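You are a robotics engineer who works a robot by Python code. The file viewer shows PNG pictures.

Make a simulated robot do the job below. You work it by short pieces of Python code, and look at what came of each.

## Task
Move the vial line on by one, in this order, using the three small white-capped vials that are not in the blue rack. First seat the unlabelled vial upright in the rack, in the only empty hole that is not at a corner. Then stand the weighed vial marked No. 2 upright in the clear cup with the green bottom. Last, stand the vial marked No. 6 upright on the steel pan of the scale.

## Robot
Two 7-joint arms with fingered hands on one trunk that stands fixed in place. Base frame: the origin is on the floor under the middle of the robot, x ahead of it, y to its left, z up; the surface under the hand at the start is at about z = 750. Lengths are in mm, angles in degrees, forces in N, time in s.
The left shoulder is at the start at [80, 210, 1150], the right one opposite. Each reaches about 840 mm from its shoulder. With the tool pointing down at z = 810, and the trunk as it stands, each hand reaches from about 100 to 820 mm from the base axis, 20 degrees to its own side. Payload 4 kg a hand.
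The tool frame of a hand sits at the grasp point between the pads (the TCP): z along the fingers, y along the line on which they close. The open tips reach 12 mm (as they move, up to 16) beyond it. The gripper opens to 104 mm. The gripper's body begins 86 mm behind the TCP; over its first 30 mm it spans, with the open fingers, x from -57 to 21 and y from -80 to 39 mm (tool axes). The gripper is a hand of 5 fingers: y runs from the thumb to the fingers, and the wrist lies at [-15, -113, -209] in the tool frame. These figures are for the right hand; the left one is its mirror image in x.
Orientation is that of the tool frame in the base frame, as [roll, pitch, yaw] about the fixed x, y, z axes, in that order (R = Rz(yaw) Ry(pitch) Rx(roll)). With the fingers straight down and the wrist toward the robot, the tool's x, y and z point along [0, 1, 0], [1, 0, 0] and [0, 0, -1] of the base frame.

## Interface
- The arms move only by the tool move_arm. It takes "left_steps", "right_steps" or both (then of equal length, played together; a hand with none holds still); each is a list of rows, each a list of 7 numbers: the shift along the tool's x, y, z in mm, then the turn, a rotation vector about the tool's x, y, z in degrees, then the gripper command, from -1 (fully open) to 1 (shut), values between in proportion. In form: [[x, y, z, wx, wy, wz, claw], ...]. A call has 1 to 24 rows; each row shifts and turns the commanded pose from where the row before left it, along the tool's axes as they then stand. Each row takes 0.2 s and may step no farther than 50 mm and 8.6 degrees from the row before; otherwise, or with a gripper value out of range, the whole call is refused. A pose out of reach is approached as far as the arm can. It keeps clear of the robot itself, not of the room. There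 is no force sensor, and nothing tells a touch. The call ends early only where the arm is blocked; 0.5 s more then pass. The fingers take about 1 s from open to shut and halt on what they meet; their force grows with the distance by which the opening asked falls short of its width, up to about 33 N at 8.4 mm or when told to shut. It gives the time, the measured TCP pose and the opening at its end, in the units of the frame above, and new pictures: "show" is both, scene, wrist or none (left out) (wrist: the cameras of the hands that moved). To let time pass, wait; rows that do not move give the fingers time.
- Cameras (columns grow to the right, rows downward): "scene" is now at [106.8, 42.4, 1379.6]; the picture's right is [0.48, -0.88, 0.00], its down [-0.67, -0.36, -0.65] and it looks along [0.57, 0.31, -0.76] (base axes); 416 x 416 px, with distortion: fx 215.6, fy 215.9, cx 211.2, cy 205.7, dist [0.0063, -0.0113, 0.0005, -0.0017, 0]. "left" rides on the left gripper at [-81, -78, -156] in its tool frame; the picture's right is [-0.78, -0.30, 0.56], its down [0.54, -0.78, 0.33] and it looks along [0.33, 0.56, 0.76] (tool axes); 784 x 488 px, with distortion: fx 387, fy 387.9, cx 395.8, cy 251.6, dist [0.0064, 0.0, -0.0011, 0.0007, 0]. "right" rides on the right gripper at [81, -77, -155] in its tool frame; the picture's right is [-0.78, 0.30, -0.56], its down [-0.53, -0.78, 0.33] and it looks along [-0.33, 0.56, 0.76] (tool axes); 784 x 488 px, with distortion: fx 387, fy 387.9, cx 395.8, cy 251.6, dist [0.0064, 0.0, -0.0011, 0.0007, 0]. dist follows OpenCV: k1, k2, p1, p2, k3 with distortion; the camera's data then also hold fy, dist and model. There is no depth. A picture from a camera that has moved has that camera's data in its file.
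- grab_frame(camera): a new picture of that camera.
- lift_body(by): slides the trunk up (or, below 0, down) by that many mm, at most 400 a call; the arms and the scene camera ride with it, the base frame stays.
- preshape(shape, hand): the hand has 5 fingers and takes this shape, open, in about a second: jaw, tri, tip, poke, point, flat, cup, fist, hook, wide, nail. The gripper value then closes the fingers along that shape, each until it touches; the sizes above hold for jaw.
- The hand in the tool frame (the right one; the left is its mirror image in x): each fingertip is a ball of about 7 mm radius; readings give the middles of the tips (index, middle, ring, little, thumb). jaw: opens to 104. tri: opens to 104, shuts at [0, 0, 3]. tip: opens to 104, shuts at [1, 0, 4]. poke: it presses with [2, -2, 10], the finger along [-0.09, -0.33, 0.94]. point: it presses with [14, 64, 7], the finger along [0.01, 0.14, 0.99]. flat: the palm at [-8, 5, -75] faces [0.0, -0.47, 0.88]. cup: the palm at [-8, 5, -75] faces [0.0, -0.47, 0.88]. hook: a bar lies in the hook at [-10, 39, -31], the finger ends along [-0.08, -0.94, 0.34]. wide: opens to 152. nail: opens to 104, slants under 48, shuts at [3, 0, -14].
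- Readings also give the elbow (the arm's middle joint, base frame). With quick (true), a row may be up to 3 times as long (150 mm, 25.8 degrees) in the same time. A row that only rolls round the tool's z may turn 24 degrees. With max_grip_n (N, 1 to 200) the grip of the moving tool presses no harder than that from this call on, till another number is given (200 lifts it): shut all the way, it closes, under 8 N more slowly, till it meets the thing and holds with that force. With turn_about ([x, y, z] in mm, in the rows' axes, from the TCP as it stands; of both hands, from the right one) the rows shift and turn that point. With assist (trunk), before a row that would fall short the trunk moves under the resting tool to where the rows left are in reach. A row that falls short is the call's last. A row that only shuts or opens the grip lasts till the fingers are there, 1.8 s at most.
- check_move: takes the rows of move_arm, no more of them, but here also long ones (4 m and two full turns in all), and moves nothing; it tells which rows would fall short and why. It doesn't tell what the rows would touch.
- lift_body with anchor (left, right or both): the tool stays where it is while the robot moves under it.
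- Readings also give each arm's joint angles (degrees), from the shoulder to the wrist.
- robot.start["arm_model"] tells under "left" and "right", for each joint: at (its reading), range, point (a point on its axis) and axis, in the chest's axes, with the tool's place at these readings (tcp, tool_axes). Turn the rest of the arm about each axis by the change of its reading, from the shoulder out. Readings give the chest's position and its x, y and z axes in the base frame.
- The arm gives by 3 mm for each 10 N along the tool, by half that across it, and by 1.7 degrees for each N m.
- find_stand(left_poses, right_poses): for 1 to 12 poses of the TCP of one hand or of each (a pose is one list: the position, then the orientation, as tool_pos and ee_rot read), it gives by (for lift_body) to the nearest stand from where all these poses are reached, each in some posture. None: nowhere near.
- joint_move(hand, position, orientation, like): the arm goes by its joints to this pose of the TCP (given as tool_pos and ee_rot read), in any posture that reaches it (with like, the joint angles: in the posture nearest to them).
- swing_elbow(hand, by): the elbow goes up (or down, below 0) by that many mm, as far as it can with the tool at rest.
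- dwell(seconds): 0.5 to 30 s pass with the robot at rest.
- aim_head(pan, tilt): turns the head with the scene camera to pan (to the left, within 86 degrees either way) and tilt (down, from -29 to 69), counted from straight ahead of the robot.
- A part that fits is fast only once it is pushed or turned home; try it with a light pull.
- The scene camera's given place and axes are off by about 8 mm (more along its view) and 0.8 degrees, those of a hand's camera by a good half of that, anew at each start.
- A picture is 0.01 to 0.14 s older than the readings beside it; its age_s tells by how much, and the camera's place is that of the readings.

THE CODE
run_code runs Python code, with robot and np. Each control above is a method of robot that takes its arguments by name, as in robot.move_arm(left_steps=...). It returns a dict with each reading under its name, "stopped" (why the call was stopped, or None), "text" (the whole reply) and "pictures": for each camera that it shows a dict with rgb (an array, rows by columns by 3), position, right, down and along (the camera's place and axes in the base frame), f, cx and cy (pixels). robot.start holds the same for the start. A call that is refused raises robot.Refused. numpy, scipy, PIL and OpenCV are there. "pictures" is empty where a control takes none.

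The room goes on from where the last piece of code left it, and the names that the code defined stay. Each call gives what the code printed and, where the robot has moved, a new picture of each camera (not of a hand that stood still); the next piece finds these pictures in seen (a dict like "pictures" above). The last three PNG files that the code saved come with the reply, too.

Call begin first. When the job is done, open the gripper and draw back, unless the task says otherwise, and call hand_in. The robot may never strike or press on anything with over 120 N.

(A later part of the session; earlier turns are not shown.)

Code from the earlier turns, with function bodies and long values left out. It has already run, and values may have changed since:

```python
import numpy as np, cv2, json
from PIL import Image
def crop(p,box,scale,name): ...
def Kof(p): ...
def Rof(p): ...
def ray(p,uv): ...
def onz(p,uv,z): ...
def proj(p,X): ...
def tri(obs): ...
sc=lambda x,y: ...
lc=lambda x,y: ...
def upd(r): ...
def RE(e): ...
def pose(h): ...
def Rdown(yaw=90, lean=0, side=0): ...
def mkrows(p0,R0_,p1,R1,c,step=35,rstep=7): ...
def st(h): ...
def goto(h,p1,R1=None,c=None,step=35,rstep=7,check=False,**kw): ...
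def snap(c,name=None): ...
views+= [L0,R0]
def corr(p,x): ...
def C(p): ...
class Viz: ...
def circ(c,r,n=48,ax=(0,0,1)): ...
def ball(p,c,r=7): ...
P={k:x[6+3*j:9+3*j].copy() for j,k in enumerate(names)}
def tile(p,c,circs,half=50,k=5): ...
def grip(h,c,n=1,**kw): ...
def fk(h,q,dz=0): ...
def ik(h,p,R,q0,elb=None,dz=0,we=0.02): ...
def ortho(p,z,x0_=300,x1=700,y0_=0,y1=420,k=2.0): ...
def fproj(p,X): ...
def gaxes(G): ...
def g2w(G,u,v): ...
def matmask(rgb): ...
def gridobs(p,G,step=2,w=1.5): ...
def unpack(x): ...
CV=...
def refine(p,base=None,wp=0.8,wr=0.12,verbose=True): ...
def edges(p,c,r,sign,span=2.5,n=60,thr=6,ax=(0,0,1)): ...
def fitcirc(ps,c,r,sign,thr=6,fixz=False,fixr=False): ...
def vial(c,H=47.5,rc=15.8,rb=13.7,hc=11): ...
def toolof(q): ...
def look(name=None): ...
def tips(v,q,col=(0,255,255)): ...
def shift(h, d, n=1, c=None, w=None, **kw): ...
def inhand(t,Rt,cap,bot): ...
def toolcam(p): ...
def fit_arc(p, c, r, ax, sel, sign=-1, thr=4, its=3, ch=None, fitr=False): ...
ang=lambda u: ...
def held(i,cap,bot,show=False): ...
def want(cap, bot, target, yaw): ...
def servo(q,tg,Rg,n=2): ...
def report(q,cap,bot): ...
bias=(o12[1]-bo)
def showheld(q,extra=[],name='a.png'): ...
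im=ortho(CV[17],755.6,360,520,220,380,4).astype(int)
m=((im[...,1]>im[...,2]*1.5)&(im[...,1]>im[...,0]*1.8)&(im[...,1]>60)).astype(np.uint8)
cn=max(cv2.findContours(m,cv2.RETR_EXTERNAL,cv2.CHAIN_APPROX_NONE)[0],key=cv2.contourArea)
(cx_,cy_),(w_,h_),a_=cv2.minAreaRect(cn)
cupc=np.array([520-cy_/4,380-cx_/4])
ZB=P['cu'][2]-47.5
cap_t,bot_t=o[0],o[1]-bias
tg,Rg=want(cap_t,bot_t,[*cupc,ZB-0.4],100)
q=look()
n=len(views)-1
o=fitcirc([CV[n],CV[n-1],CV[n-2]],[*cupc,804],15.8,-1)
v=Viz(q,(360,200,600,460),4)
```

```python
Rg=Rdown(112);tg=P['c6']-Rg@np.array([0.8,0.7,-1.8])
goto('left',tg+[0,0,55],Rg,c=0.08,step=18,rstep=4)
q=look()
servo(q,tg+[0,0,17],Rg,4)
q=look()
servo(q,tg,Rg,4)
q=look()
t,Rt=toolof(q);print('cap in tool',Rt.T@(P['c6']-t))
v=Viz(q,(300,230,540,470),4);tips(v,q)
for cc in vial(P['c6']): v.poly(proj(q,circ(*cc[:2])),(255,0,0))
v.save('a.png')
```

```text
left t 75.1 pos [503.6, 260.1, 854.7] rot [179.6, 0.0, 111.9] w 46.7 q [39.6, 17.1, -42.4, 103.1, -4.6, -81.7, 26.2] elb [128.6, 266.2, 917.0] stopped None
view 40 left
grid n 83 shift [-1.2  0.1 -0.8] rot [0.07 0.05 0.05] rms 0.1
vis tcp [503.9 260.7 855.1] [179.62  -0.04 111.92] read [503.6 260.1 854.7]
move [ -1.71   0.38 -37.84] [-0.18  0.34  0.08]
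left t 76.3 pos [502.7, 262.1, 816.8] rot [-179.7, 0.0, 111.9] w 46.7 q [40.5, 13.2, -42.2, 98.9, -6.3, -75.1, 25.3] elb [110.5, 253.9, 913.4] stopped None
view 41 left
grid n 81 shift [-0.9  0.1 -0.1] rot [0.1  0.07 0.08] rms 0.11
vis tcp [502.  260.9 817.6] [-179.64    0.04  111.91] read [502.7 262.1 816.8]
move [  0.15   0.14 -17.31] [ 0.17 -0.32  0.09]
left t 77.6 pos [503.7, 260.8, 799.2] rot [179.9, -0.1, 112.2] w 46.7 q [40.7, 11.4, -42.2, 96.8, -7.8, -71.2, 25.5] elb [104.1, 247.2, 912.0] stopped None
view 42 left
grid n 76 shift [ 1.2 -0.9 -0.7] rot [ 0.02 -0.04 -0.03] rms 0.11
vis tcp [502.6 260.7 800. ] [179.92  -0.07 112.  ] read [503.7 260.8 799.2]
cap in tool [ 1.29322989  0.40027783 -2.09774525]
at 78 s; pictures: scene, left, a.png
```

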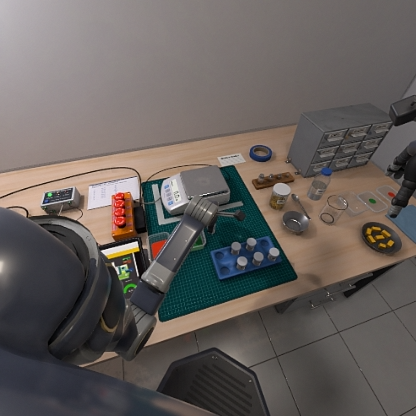

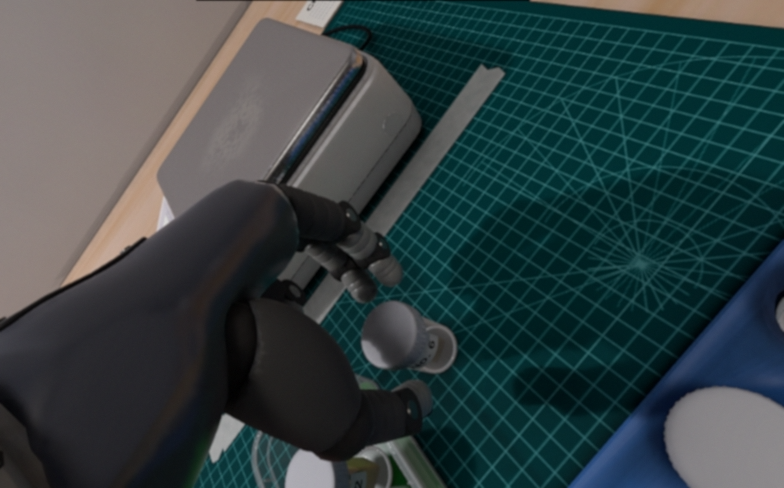

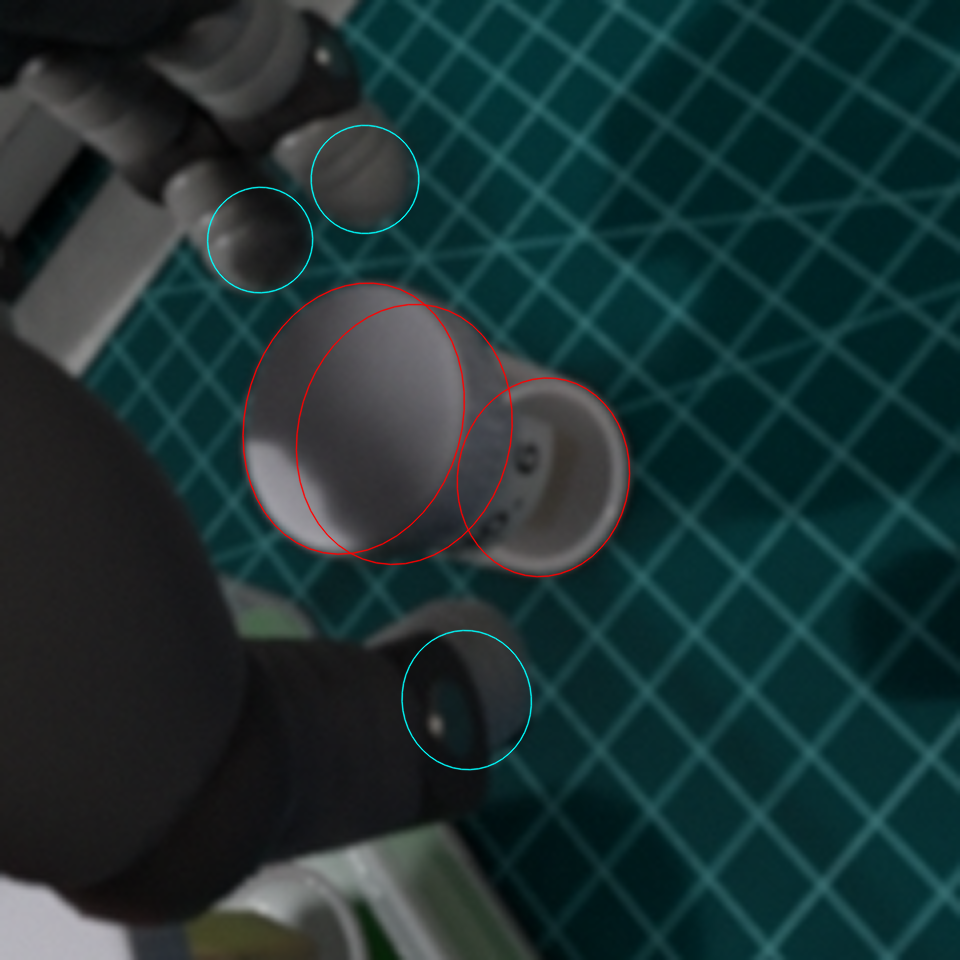

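```python
grip('left',0.25,1)
grip('left',1,1,max_grip_n=7)
grip('left',1,2)
q=look();t,Rt=toolof(q)
cap_t=Rt.T@(P['c6']-t);bot_t=cap_t+[0,0,47.5];print(cap_t)
o=held(len(views)-1,cap_t,bot_t)
shift('left',[0,0,12],3)
shift('left',[0,0,108],7)
q=look()
o=held(len(views)-1,cap_t,bot_t);cap_t,bot_t=o[0],o[1]-bias
report(q,cap_t,bot_t)
showheld(q)
```

```text
c 0.25 w 37.4 [[-7.6, 27.2, 3.0], [8.7, 27.5, 2.7], [24.7, -6.4, -56.0], [35.4, -8.4, -62.8], [0.1, -24.1, 3.6]] None
c 1 w 27.1 [[-9.2, 20.3, 4.0], [9.6, 19.5, 3.6], [24.7, -6.4, -56.0], [36.5, -8.5, -61.8], [-0.2, -21.0, 3.0]] None
c 1 w 27.1 [[-9.2, 19.6, 3.5], [9.0, 19.9, 2.6], [24.5, -5.6, -64.4], [35.9, -7.0, -69.0], [-0.4, -19.9, 2.1]] None
view 43 left
grid n 77 shift [ 1.2 -0.9 -0.6] rot [ 0.02 -0.03 -0.03] rms 0.12
vis tcp [502.6 260.7 799.9] [179.93  -0.08 111.99] read [503.6 260.7 799.1]
[ 1.32311021  0.46844733 -2.14656005]
43 cap [ 0.97  1.88 -2.15] 52 0.13 bot [ 1.71  0.89 45.35] 40 0.06
left t 81.8 pos [501.1, 261.5, 810.9] rot [179.9, -0.1, 112.2] w 27.1 q [40.4, 12.2, -41.9, 98.4, -7.2, -73.5, 25.2] elb [110.1, 250.3, 912.3] stopped None
left t 83.7 pos [501.1, 261.4, 918.7] rot [179.9, -0.1, 112.2] w 27.1 q [36.9, 26.1, -40.2, 108.4, 0.3, -94.8, 27.5] elb [167.3, 293.1, 933.9] stopped None
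view 44 left
grid n 94 shift [-0.1  0.1 -1. ] rot [ 0.02 -0.05  0.02] rms 0.07
vis tcp [501.9 261.3 919.2] [179.9   -0.06 112.  ] read [501.1 261.4 918.7]
44 cap [ 0.53  1.78 -2.15] 52 0.13 bot [ 1.6   1.03 45.35] 40 0.09
cap [503.38 262.41 921.34] bot [502.   262.62 873.84] tilt [ 1.7 -0.3]
at 84 s; pictures: scene, left, a.png
```

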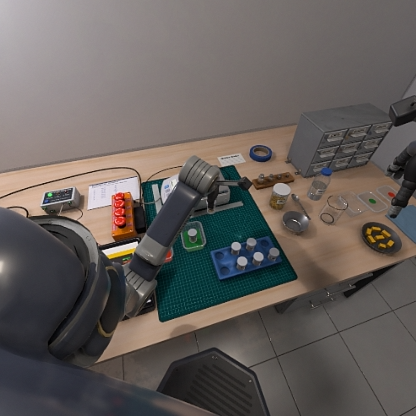

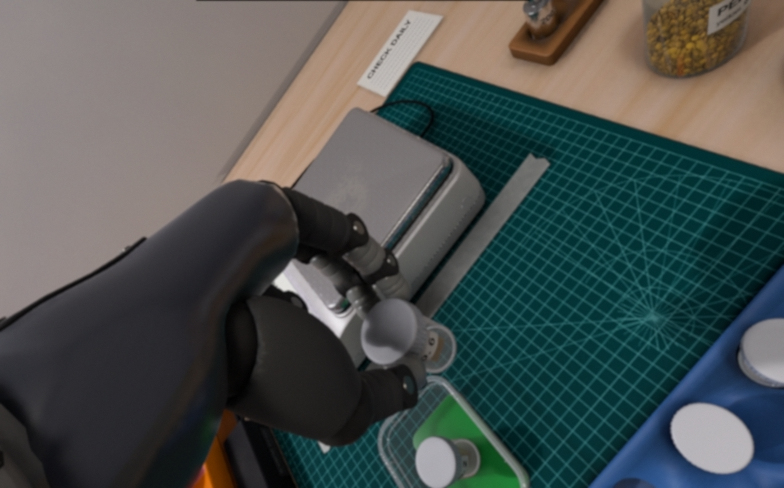

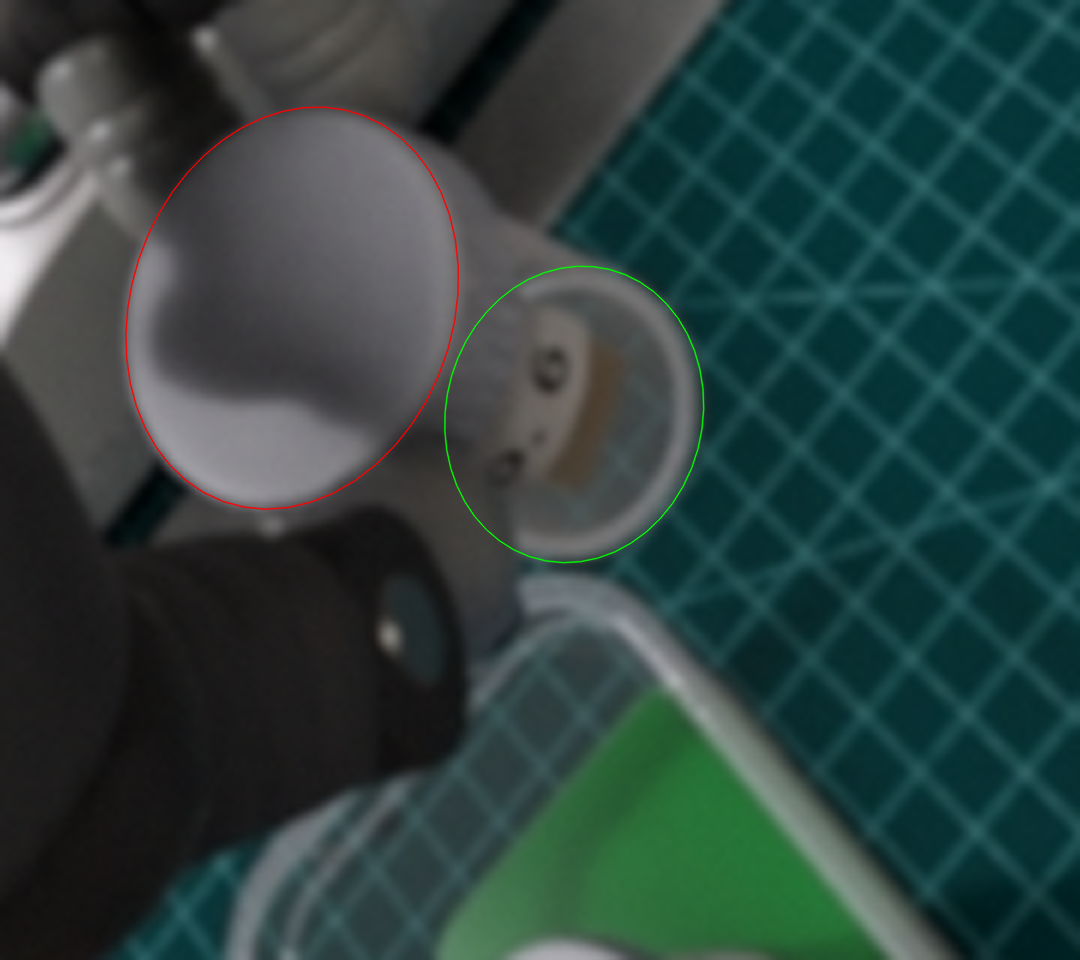

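```python
ZP=P['c2'][2]-47.5; pc=P['c2'][:2]
tg,Rg=want(cap_t,bot_t,[*pc,ZP+40],105)
goto('left',tg,Rg,step=16,rstep=3)
q=look();o=held(len(views)-1,cap_t,bot_t)
report(q,o[0],o[1]-bias)
tg,Rg=want(cap_t,bot_t,[*pc,ZP+8],105)
servo(q,tg,Rg,5)
q=look();o=held(len(views)-1,cap_t,bot_t)
report(q,o[0],o[1]-bias);report(q,cap_t,bot_t)
showheld(q,[([*pc,ZP],13.7)])
im=np.ascontiguousarray(ortho(CV[44],833,540,760,250,470,3));cv2.circle(im,(int((470-pc[1])*3),int((760-pc[0])*3)),42,(255,0,0),1);Image.fromarray(im).save('b.png')
```

```text
left t 86.5 pos [637.9, 358.6, 919.5] rot [178.2, 1.1, 105.0] w 26.5 q [36.2, 47.7, -32.6, 71.9, 18.3, -74.2, 12.4] elb [239.4, 343.4, 995.4] stopped None
view 45 left
grid n 18 shift [-0.1  0.4 -1.6] rot [-0.03  0.    0.09] rms 0.06
vis tcp [637.9 359.8 920.1] [178.39   0.98 104.92] read [637.9 358.6 919.5]
45 cap [ 1.15  1.7  -2.15] 43 0.13 bot [ 3.88  1.01 45.35] 16 0.15
cap [639.21 361.4  922.27] bot [638.93 362.89 874.72] tilt [ 0.3 -1.8]
move [ -0.95  -0.12 -32.76] [0.16 0.11 0.07]
left t 87.8 pos [636.4, 361.4, 887.9] rot [178.4, 0.5, 105.0] w 27.0 q [36.2, 44.6, -33.2, 70.0, 16.7, -69.9, 11.8] elb [234.3, 337.4, 986.6] stopped None
view 46 left
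grid n 17 shift [-0.6 -0.2  0.3] rot [0.01 0.03 0.01] rms 0.04
vis tcp [636.  360.6 887.4] [178.49   0.61 104.99] read [636.4 361.4 887.9]
46 cap [ 0.84  1.58 -2.15] 43 0.13 bot [ 2.94  0.98 45.35] 39 0.29
cap [637.2  361.78 889.6 ] bot [637.01 362.96 842.07] tilt [ 0.2 -1.4]
cap [637.48 361.53 889.6 ] bot [637.4  361.68 842.08] tilt [ 0.1 -0.2]
at 88 s; pictures: scene, left, a.png, b.png
```

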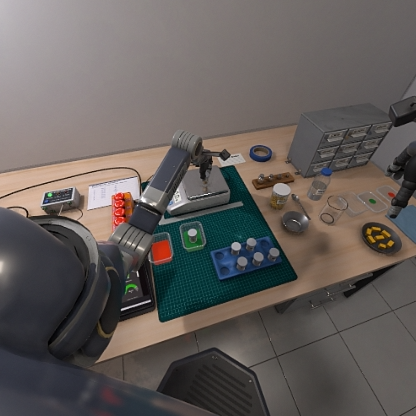

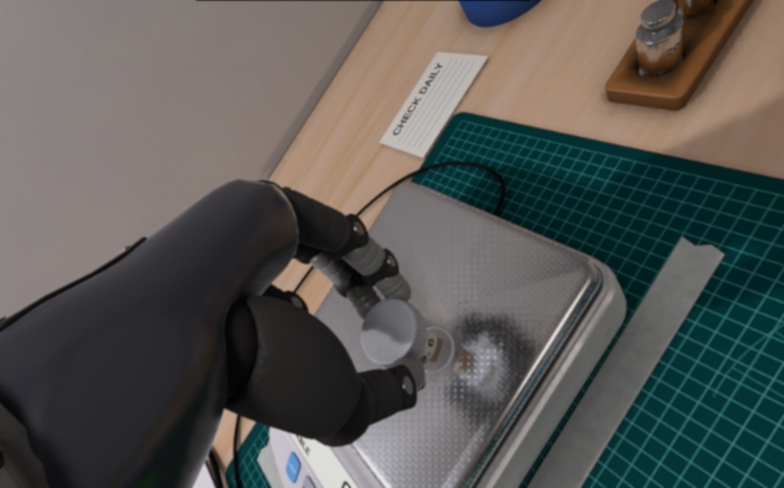

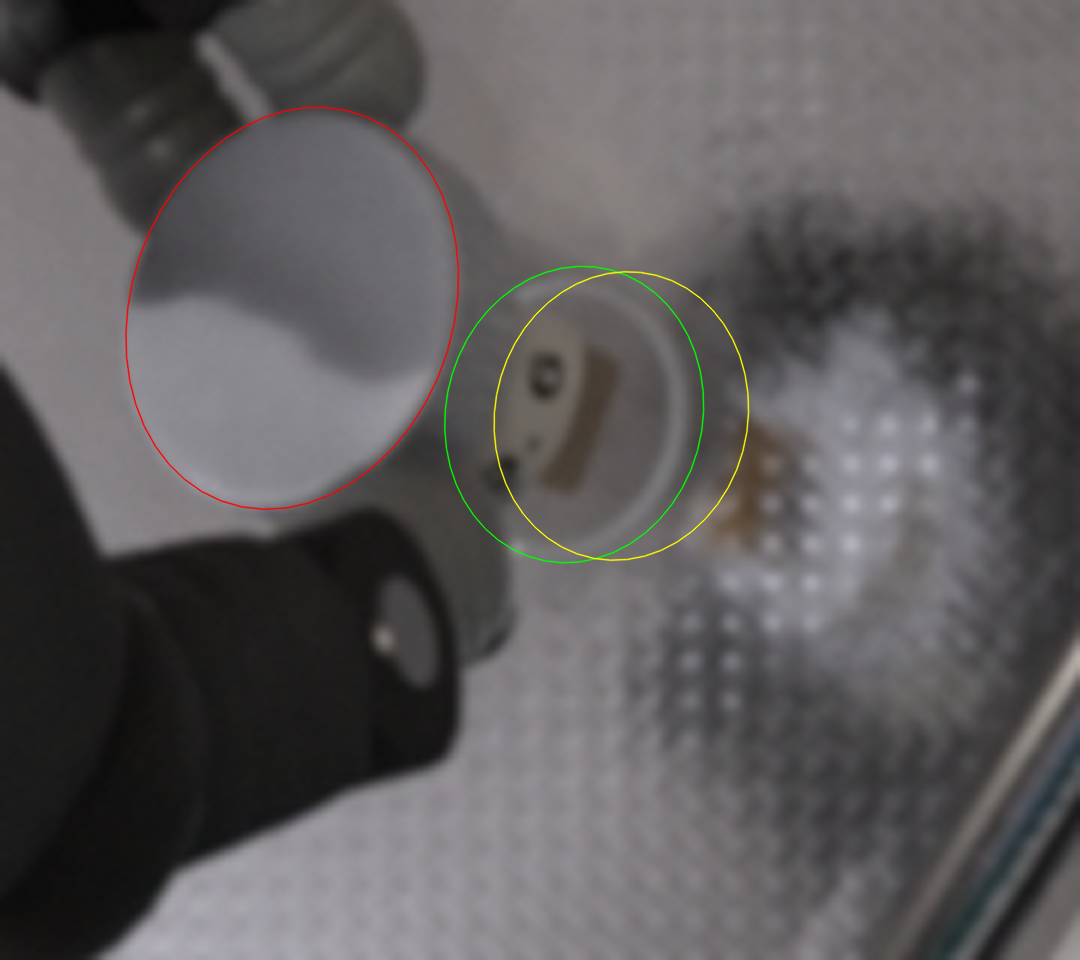

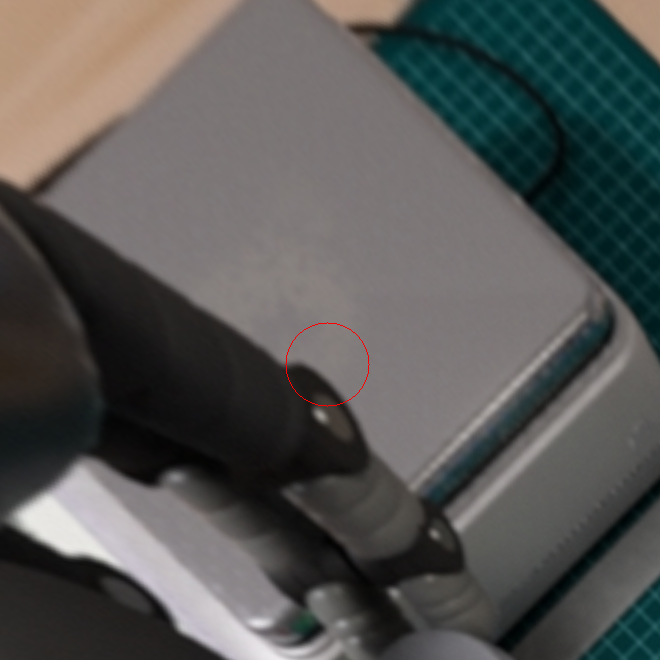

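```python
cap_t,bot_t=o[0],o[1]-bias
pc=np.array([659.,376.5])
tg,Rg=want(cap_t,bot_t,[*pc,ZP+6],105)
servo(q,tg,Rg,5)
q=look();o=held(len(views)-1,cap_t,bot_t)
c_,b_=report(q,cap_t,bot_t)
shift('left',[0,0,ZP-0.2-b_[2]],5)
q=look();o=held(len(views)-1,cap_t,bot_t)
report(q,o[0],o[1]-bias);print(ZP)
showheld(q,[([*pc,ZP],13.7)])
```

```text
move [21.8  14.67 -2.03] [-1.42 -0.23 -0.02]
left t 89.7 pos [657.6, 374.3, 884.6] rot [178.4, 2.1, 104.9] w 27.0 q [34.9, 48.4, -31.5, 62.2, 19.7, -66.1, 9.6] elb [248.9, 342.1, 999.9] stopped None
view 47 left
grid n 10 shift [-0.1  0.6 -0.3] rot [-0.04 -0.06  0.01] rms 0.04
vis tcp [657.4 373.9 885.6] [178.44   1.98 104.96] read [657.6 374.3 884.6]
47 cap [ 0.82  1.76 -2.15] 45 0.17 bot [ 2.93  0.94 45.35] 40 0.18
cap [658.68 375.22 887.73] bot [658.82 375.31 840.19] tilt [-0.2 -0.1]
left t 91.0 pos [657.8, 374.4, 879.2] rot [178.4, 2.1, 104.9] w 27.0 q [34.8, 48.1, -31.5, 61.4, 19.6, -65.0, 9.5] elb [248.8, 339.7, 997.7] stopped None
view 48 left
grid n 10 shift [-0.8  0.6  0.4] rot [-0.02 -0.01  0.09] rms 0.04
vis tcp [658.  374.4 878.8] [178.41   2.07 104.99] read [657.8 374.4 879.2]
48 cap [ 0.8   1.85 -2.15] 46 0.14 bot [ 2.97  1.   45.35] 40 0.12
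cap [659.53 375.69 880.94] bot [659.46 375.7  833.38] tilt [ 0.1 -0. ]
834.0
at 91 s; pictures: scene, left, a.png
```

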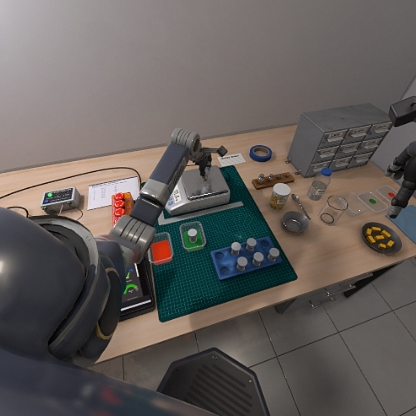

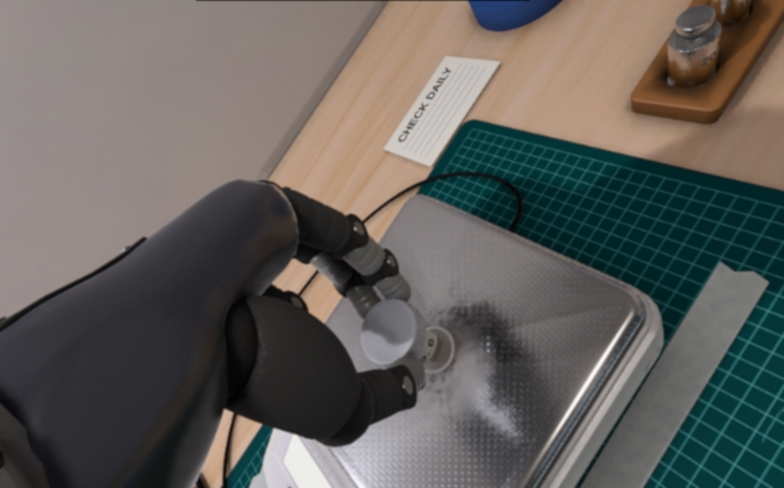

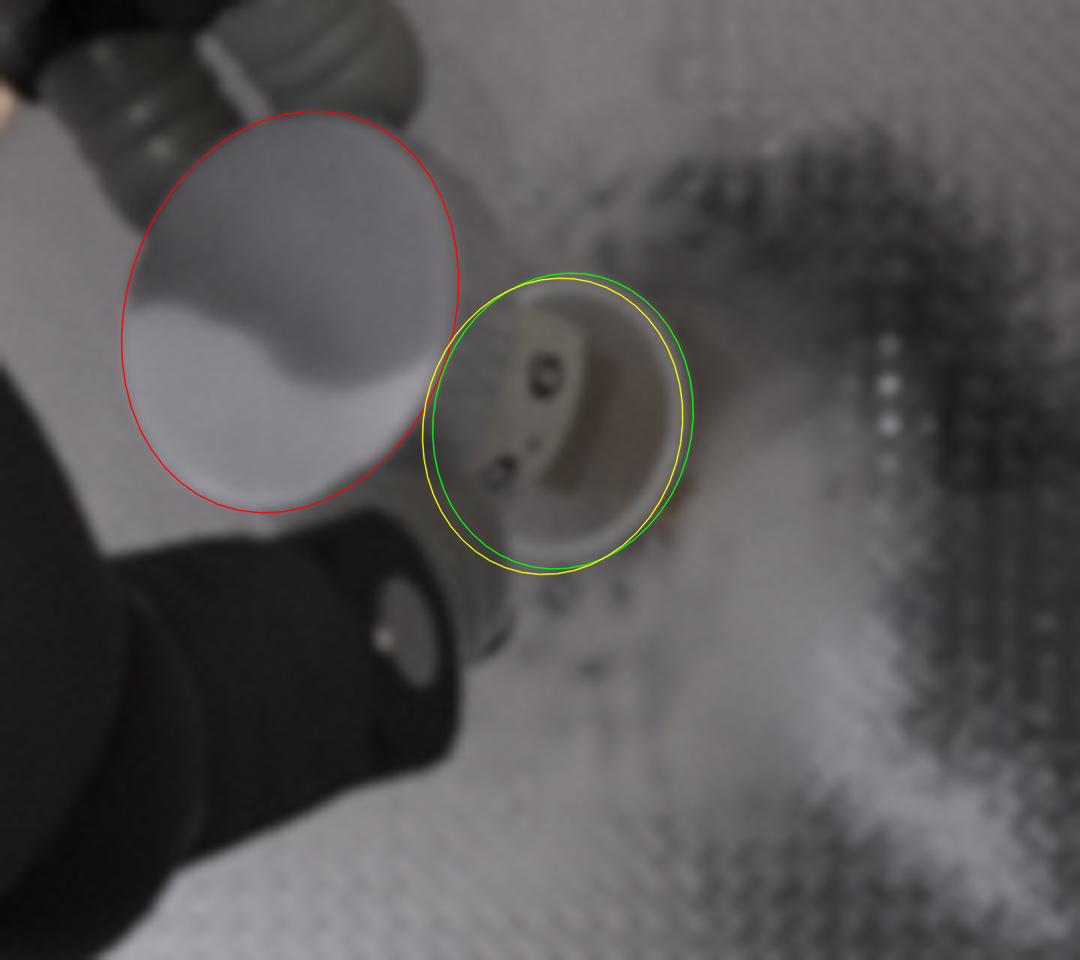

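```python
grip('left',0.15,1);grip('left',0.15,2)
q=look('v1.png')
shift('left',[0,0,22],4)
q=look()
shift('left',[0,0,45],3,c=-0.3)
q=look()
n=len(views)-1
o=fitcirc([CV[n],CV[n-1],CV[n-2]],[659.5,375.7,881],15.8,-1,4);print(o);P['c6new']=o[0]
v=Viz(q,(360,240,560,440),5)
for cc in vial(o[0]): v.poly(proj(q,circ(*cc[:2])),(255,0,0))
v.save('a.png')
```

```text
c 0.15 w 44.2 [[-9.2, 29.4, 4.1], [9.2, 29.2, 2.6], [25.1, -6.9, -55.9], [35.9, -7.2, -61.8], [-0.4, -30.1, 3.8]] None
c 0.15 w 44.4 [[-9.2, 29.4, 4.1], [9.2, 29.2, 2.6], [24.9, -7.6, -55.4], [35.9, -7.2, -61.8], [-0.4, -30.1, 3.8]] None
view 49 left
grid n 11 shift [-0.8  0.6  0.4] rot [-0.02 -0.02  0.08] rms 0.04
vis tcp [658.1 374.4 879. ] [178.39   2.07 105.  ] read [657.8 374.4 879.4]
left t 94.2 pos [657.9, 374.9, 900.9] rot [178.3, 2.1, 105.0] w 44.4 q [34.7, 49.7, -30.9, 63.1, 20.0, -68.3, 9.8] elb [251.9, 344.8, 1004.1] stopped None
view 50 left
grid n 10 shift [-1.   0.1 -0.5] rot [-0.09  0.03  0.07] rms 0.04
vis tcp [658.5 374.5 901.2] [178.51   2.03 104.99] read [657.9 374.9 900.9]
left t 95.2 pos [659.0, 374.9, 946.9] rot [178.3, 1.9, 104.9] w 65.3 q [35.1, 54.0, -31.0, 65.6, 21.7, -74.3, 10.8] elb [265.9, 352.9, 1022.6] stopped None
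view 51 left
grid n 12 shift [ 0.2  0.5 -1.1] rot [ 0.01 -0.02  0.1 ] rms 0.03
vis tcp [658.  374.6 946.4] [178.32   1.98 105.  ] read [659.  374.9 946.9]
(array([659.27, 375.73, 881.27]), np.float64(15.54), 170, np.float64(0.12))
at 95 s; pictures: scene, left, v1.png, a.png
```

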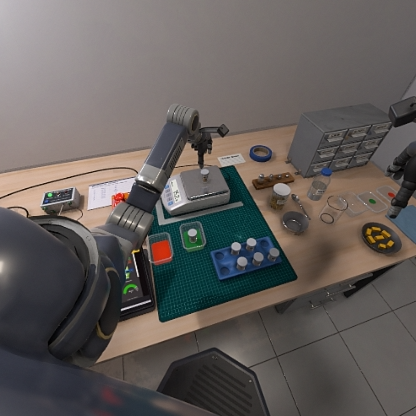

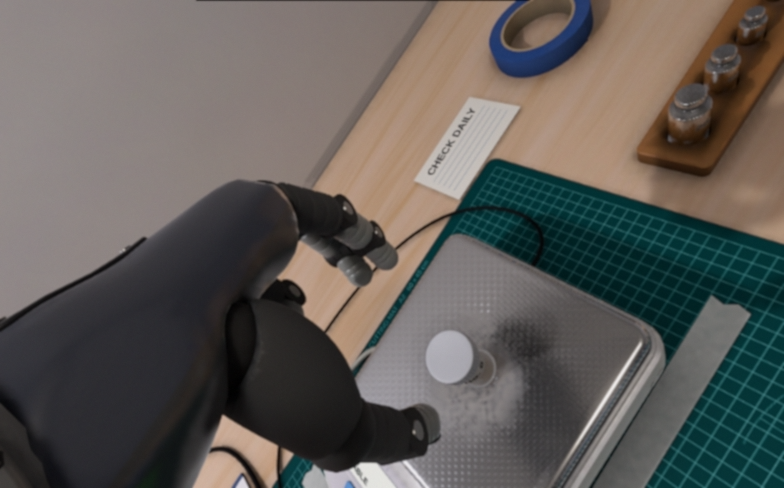

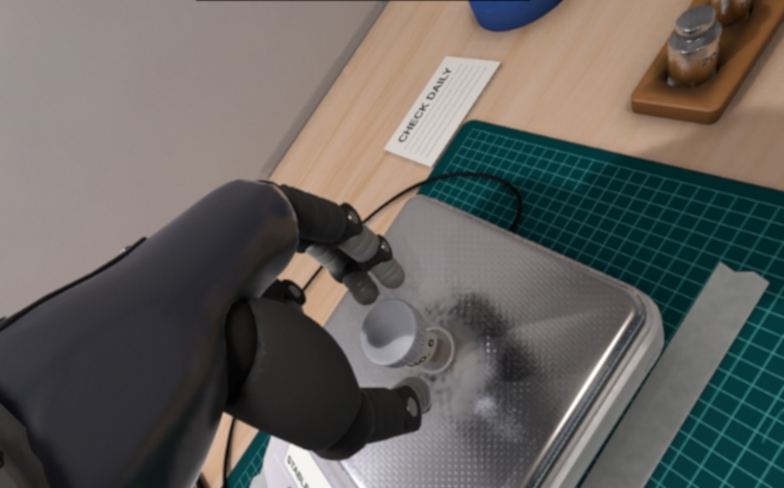

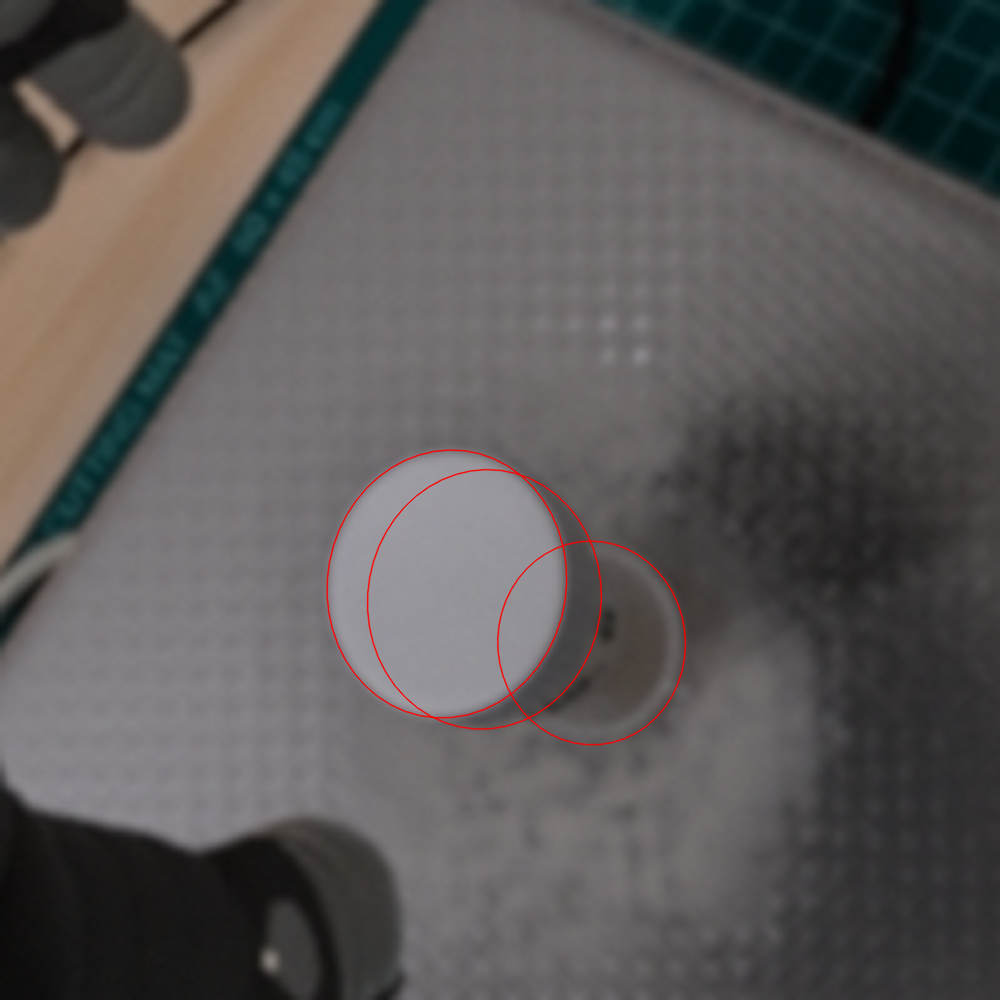

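```python
goto('left',[600,360,1010],Rdown(95),c=-1,step=25)
goto('left',[420,300,1010],Rdown(90),step=30)
upd(robot.dwell(seconds=2))
q=look()
v=Viz(q,(280,0,784,440),2.4)
for c_ in (P['c6new'],P['c2new'],np.array([460.5,145.4,806.05]),P['r1'],P['r2']): v.poly(proj(q,circ(c_,15.8)),(255,0,0))
v.save('a.png')
goto('left',[340,370,1060],Rdown(90),step=30)
p=snap('scene');crop(p,(120,130,330,330),5,'b.png')
```

```text
left t 96.5 pos [600.2, 360.2, 1009.4] rot [-179.8, 0.3, 95.0] w 102.7 q [39.9, 54.9, -29.7, 80.8, 29.0, -90.6, 2.7] elb [256.9, 367.0, 1025.9] stopped None
left t 98.4 pos [420.5, 299.5, 1008.7] rot [-180.0, 0.2, 90.4] w 102.7 q [51.7, 34.6, -31.0, 123.8, 31.2, -112.5, 3.7] elb [168.2, 336.9, 954.0] stopped None
view 52 left
grid n 105 shift [-0.2 -0.  -0.2] rot [0.05 0.01 0.01] rms 0.07
vis tcp [ 421.6  298.6 1009.4] [-179.92    0.17   90.38] read [ 420.3  299.5 1008.8]
left t 101.8 pos [340.7, 369.1, 1061.1] rot [179.8, -0.2, 89.7] w 102.7 q [82.7, 49.0, -35.1, 126.9, 63.6, -115.5, 5.1] elb [95.7, 423.7, 1002.6] stopped None
view 53 scene
at 102 s; pictures: scene, left, a.png, b.png
```

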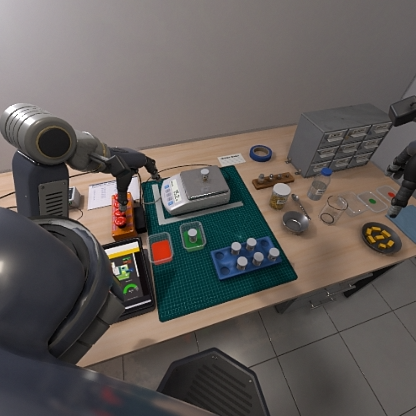

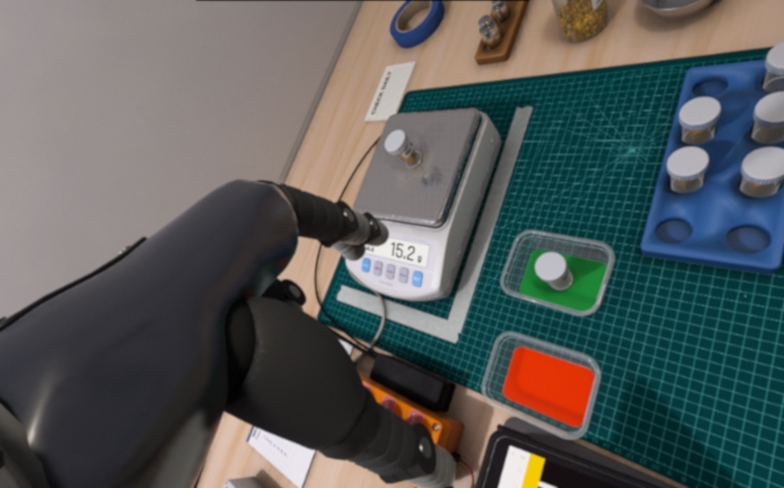

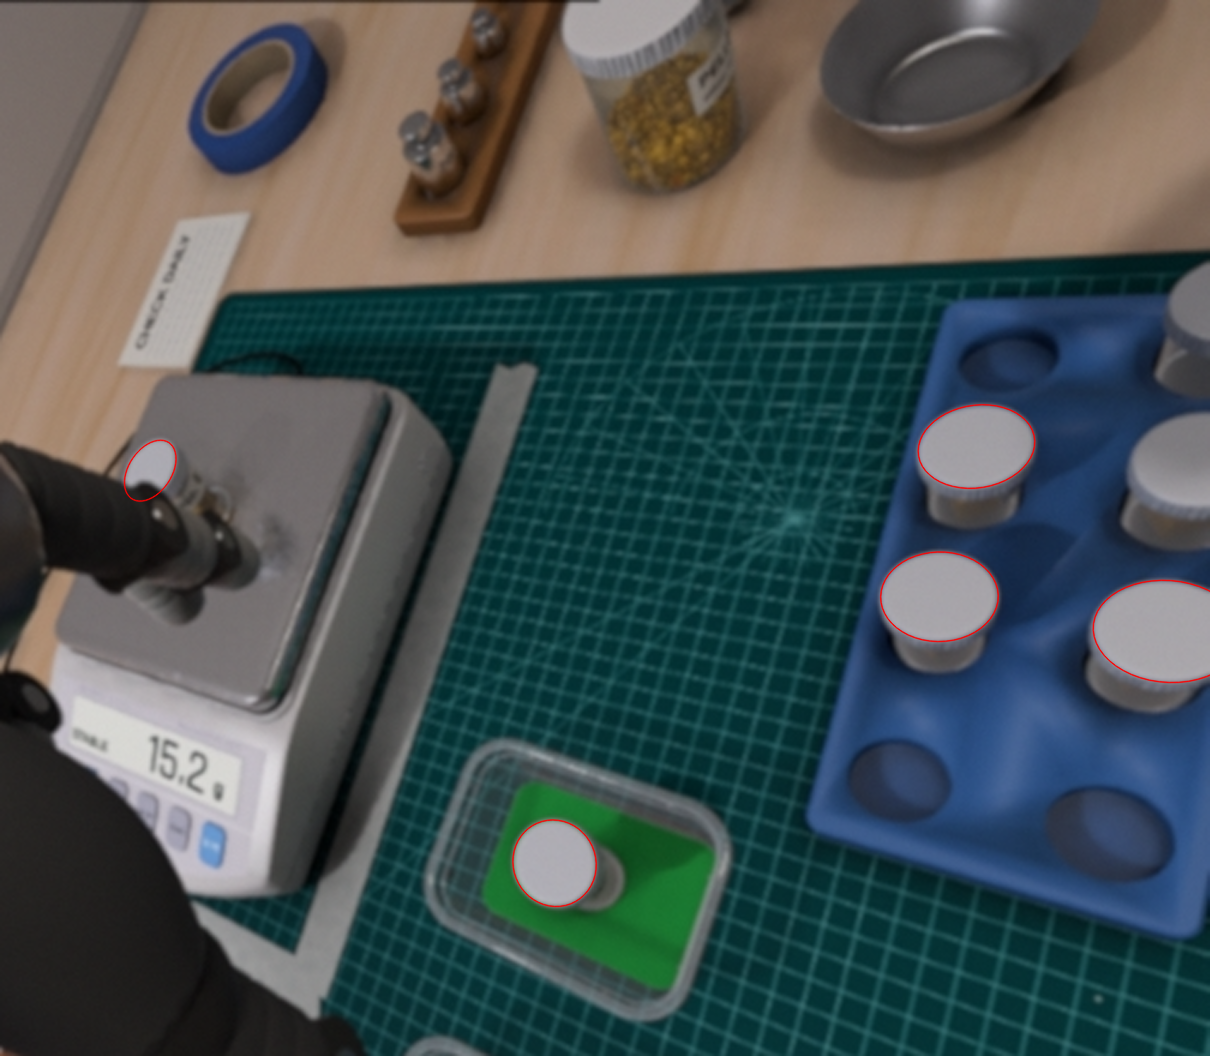

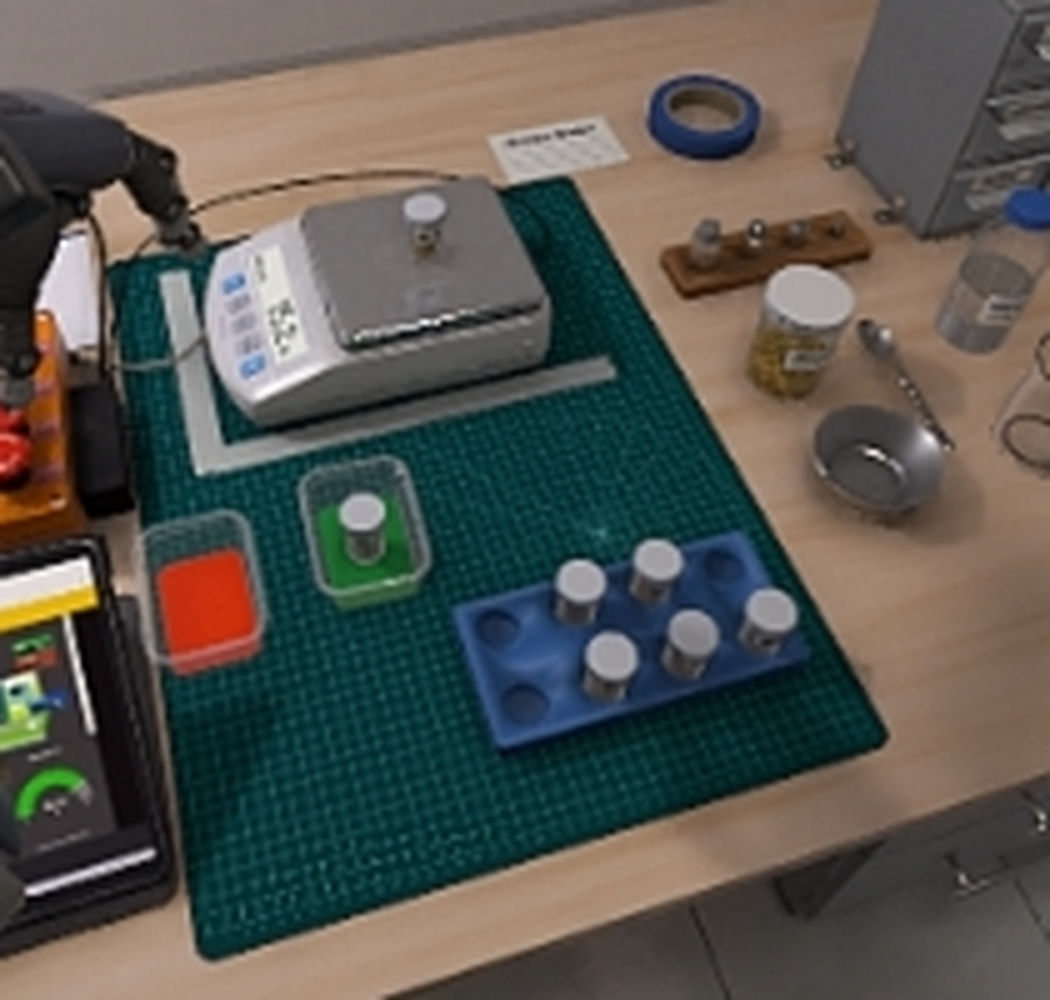

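Request:
hand_in()

```text
Handed in.
```

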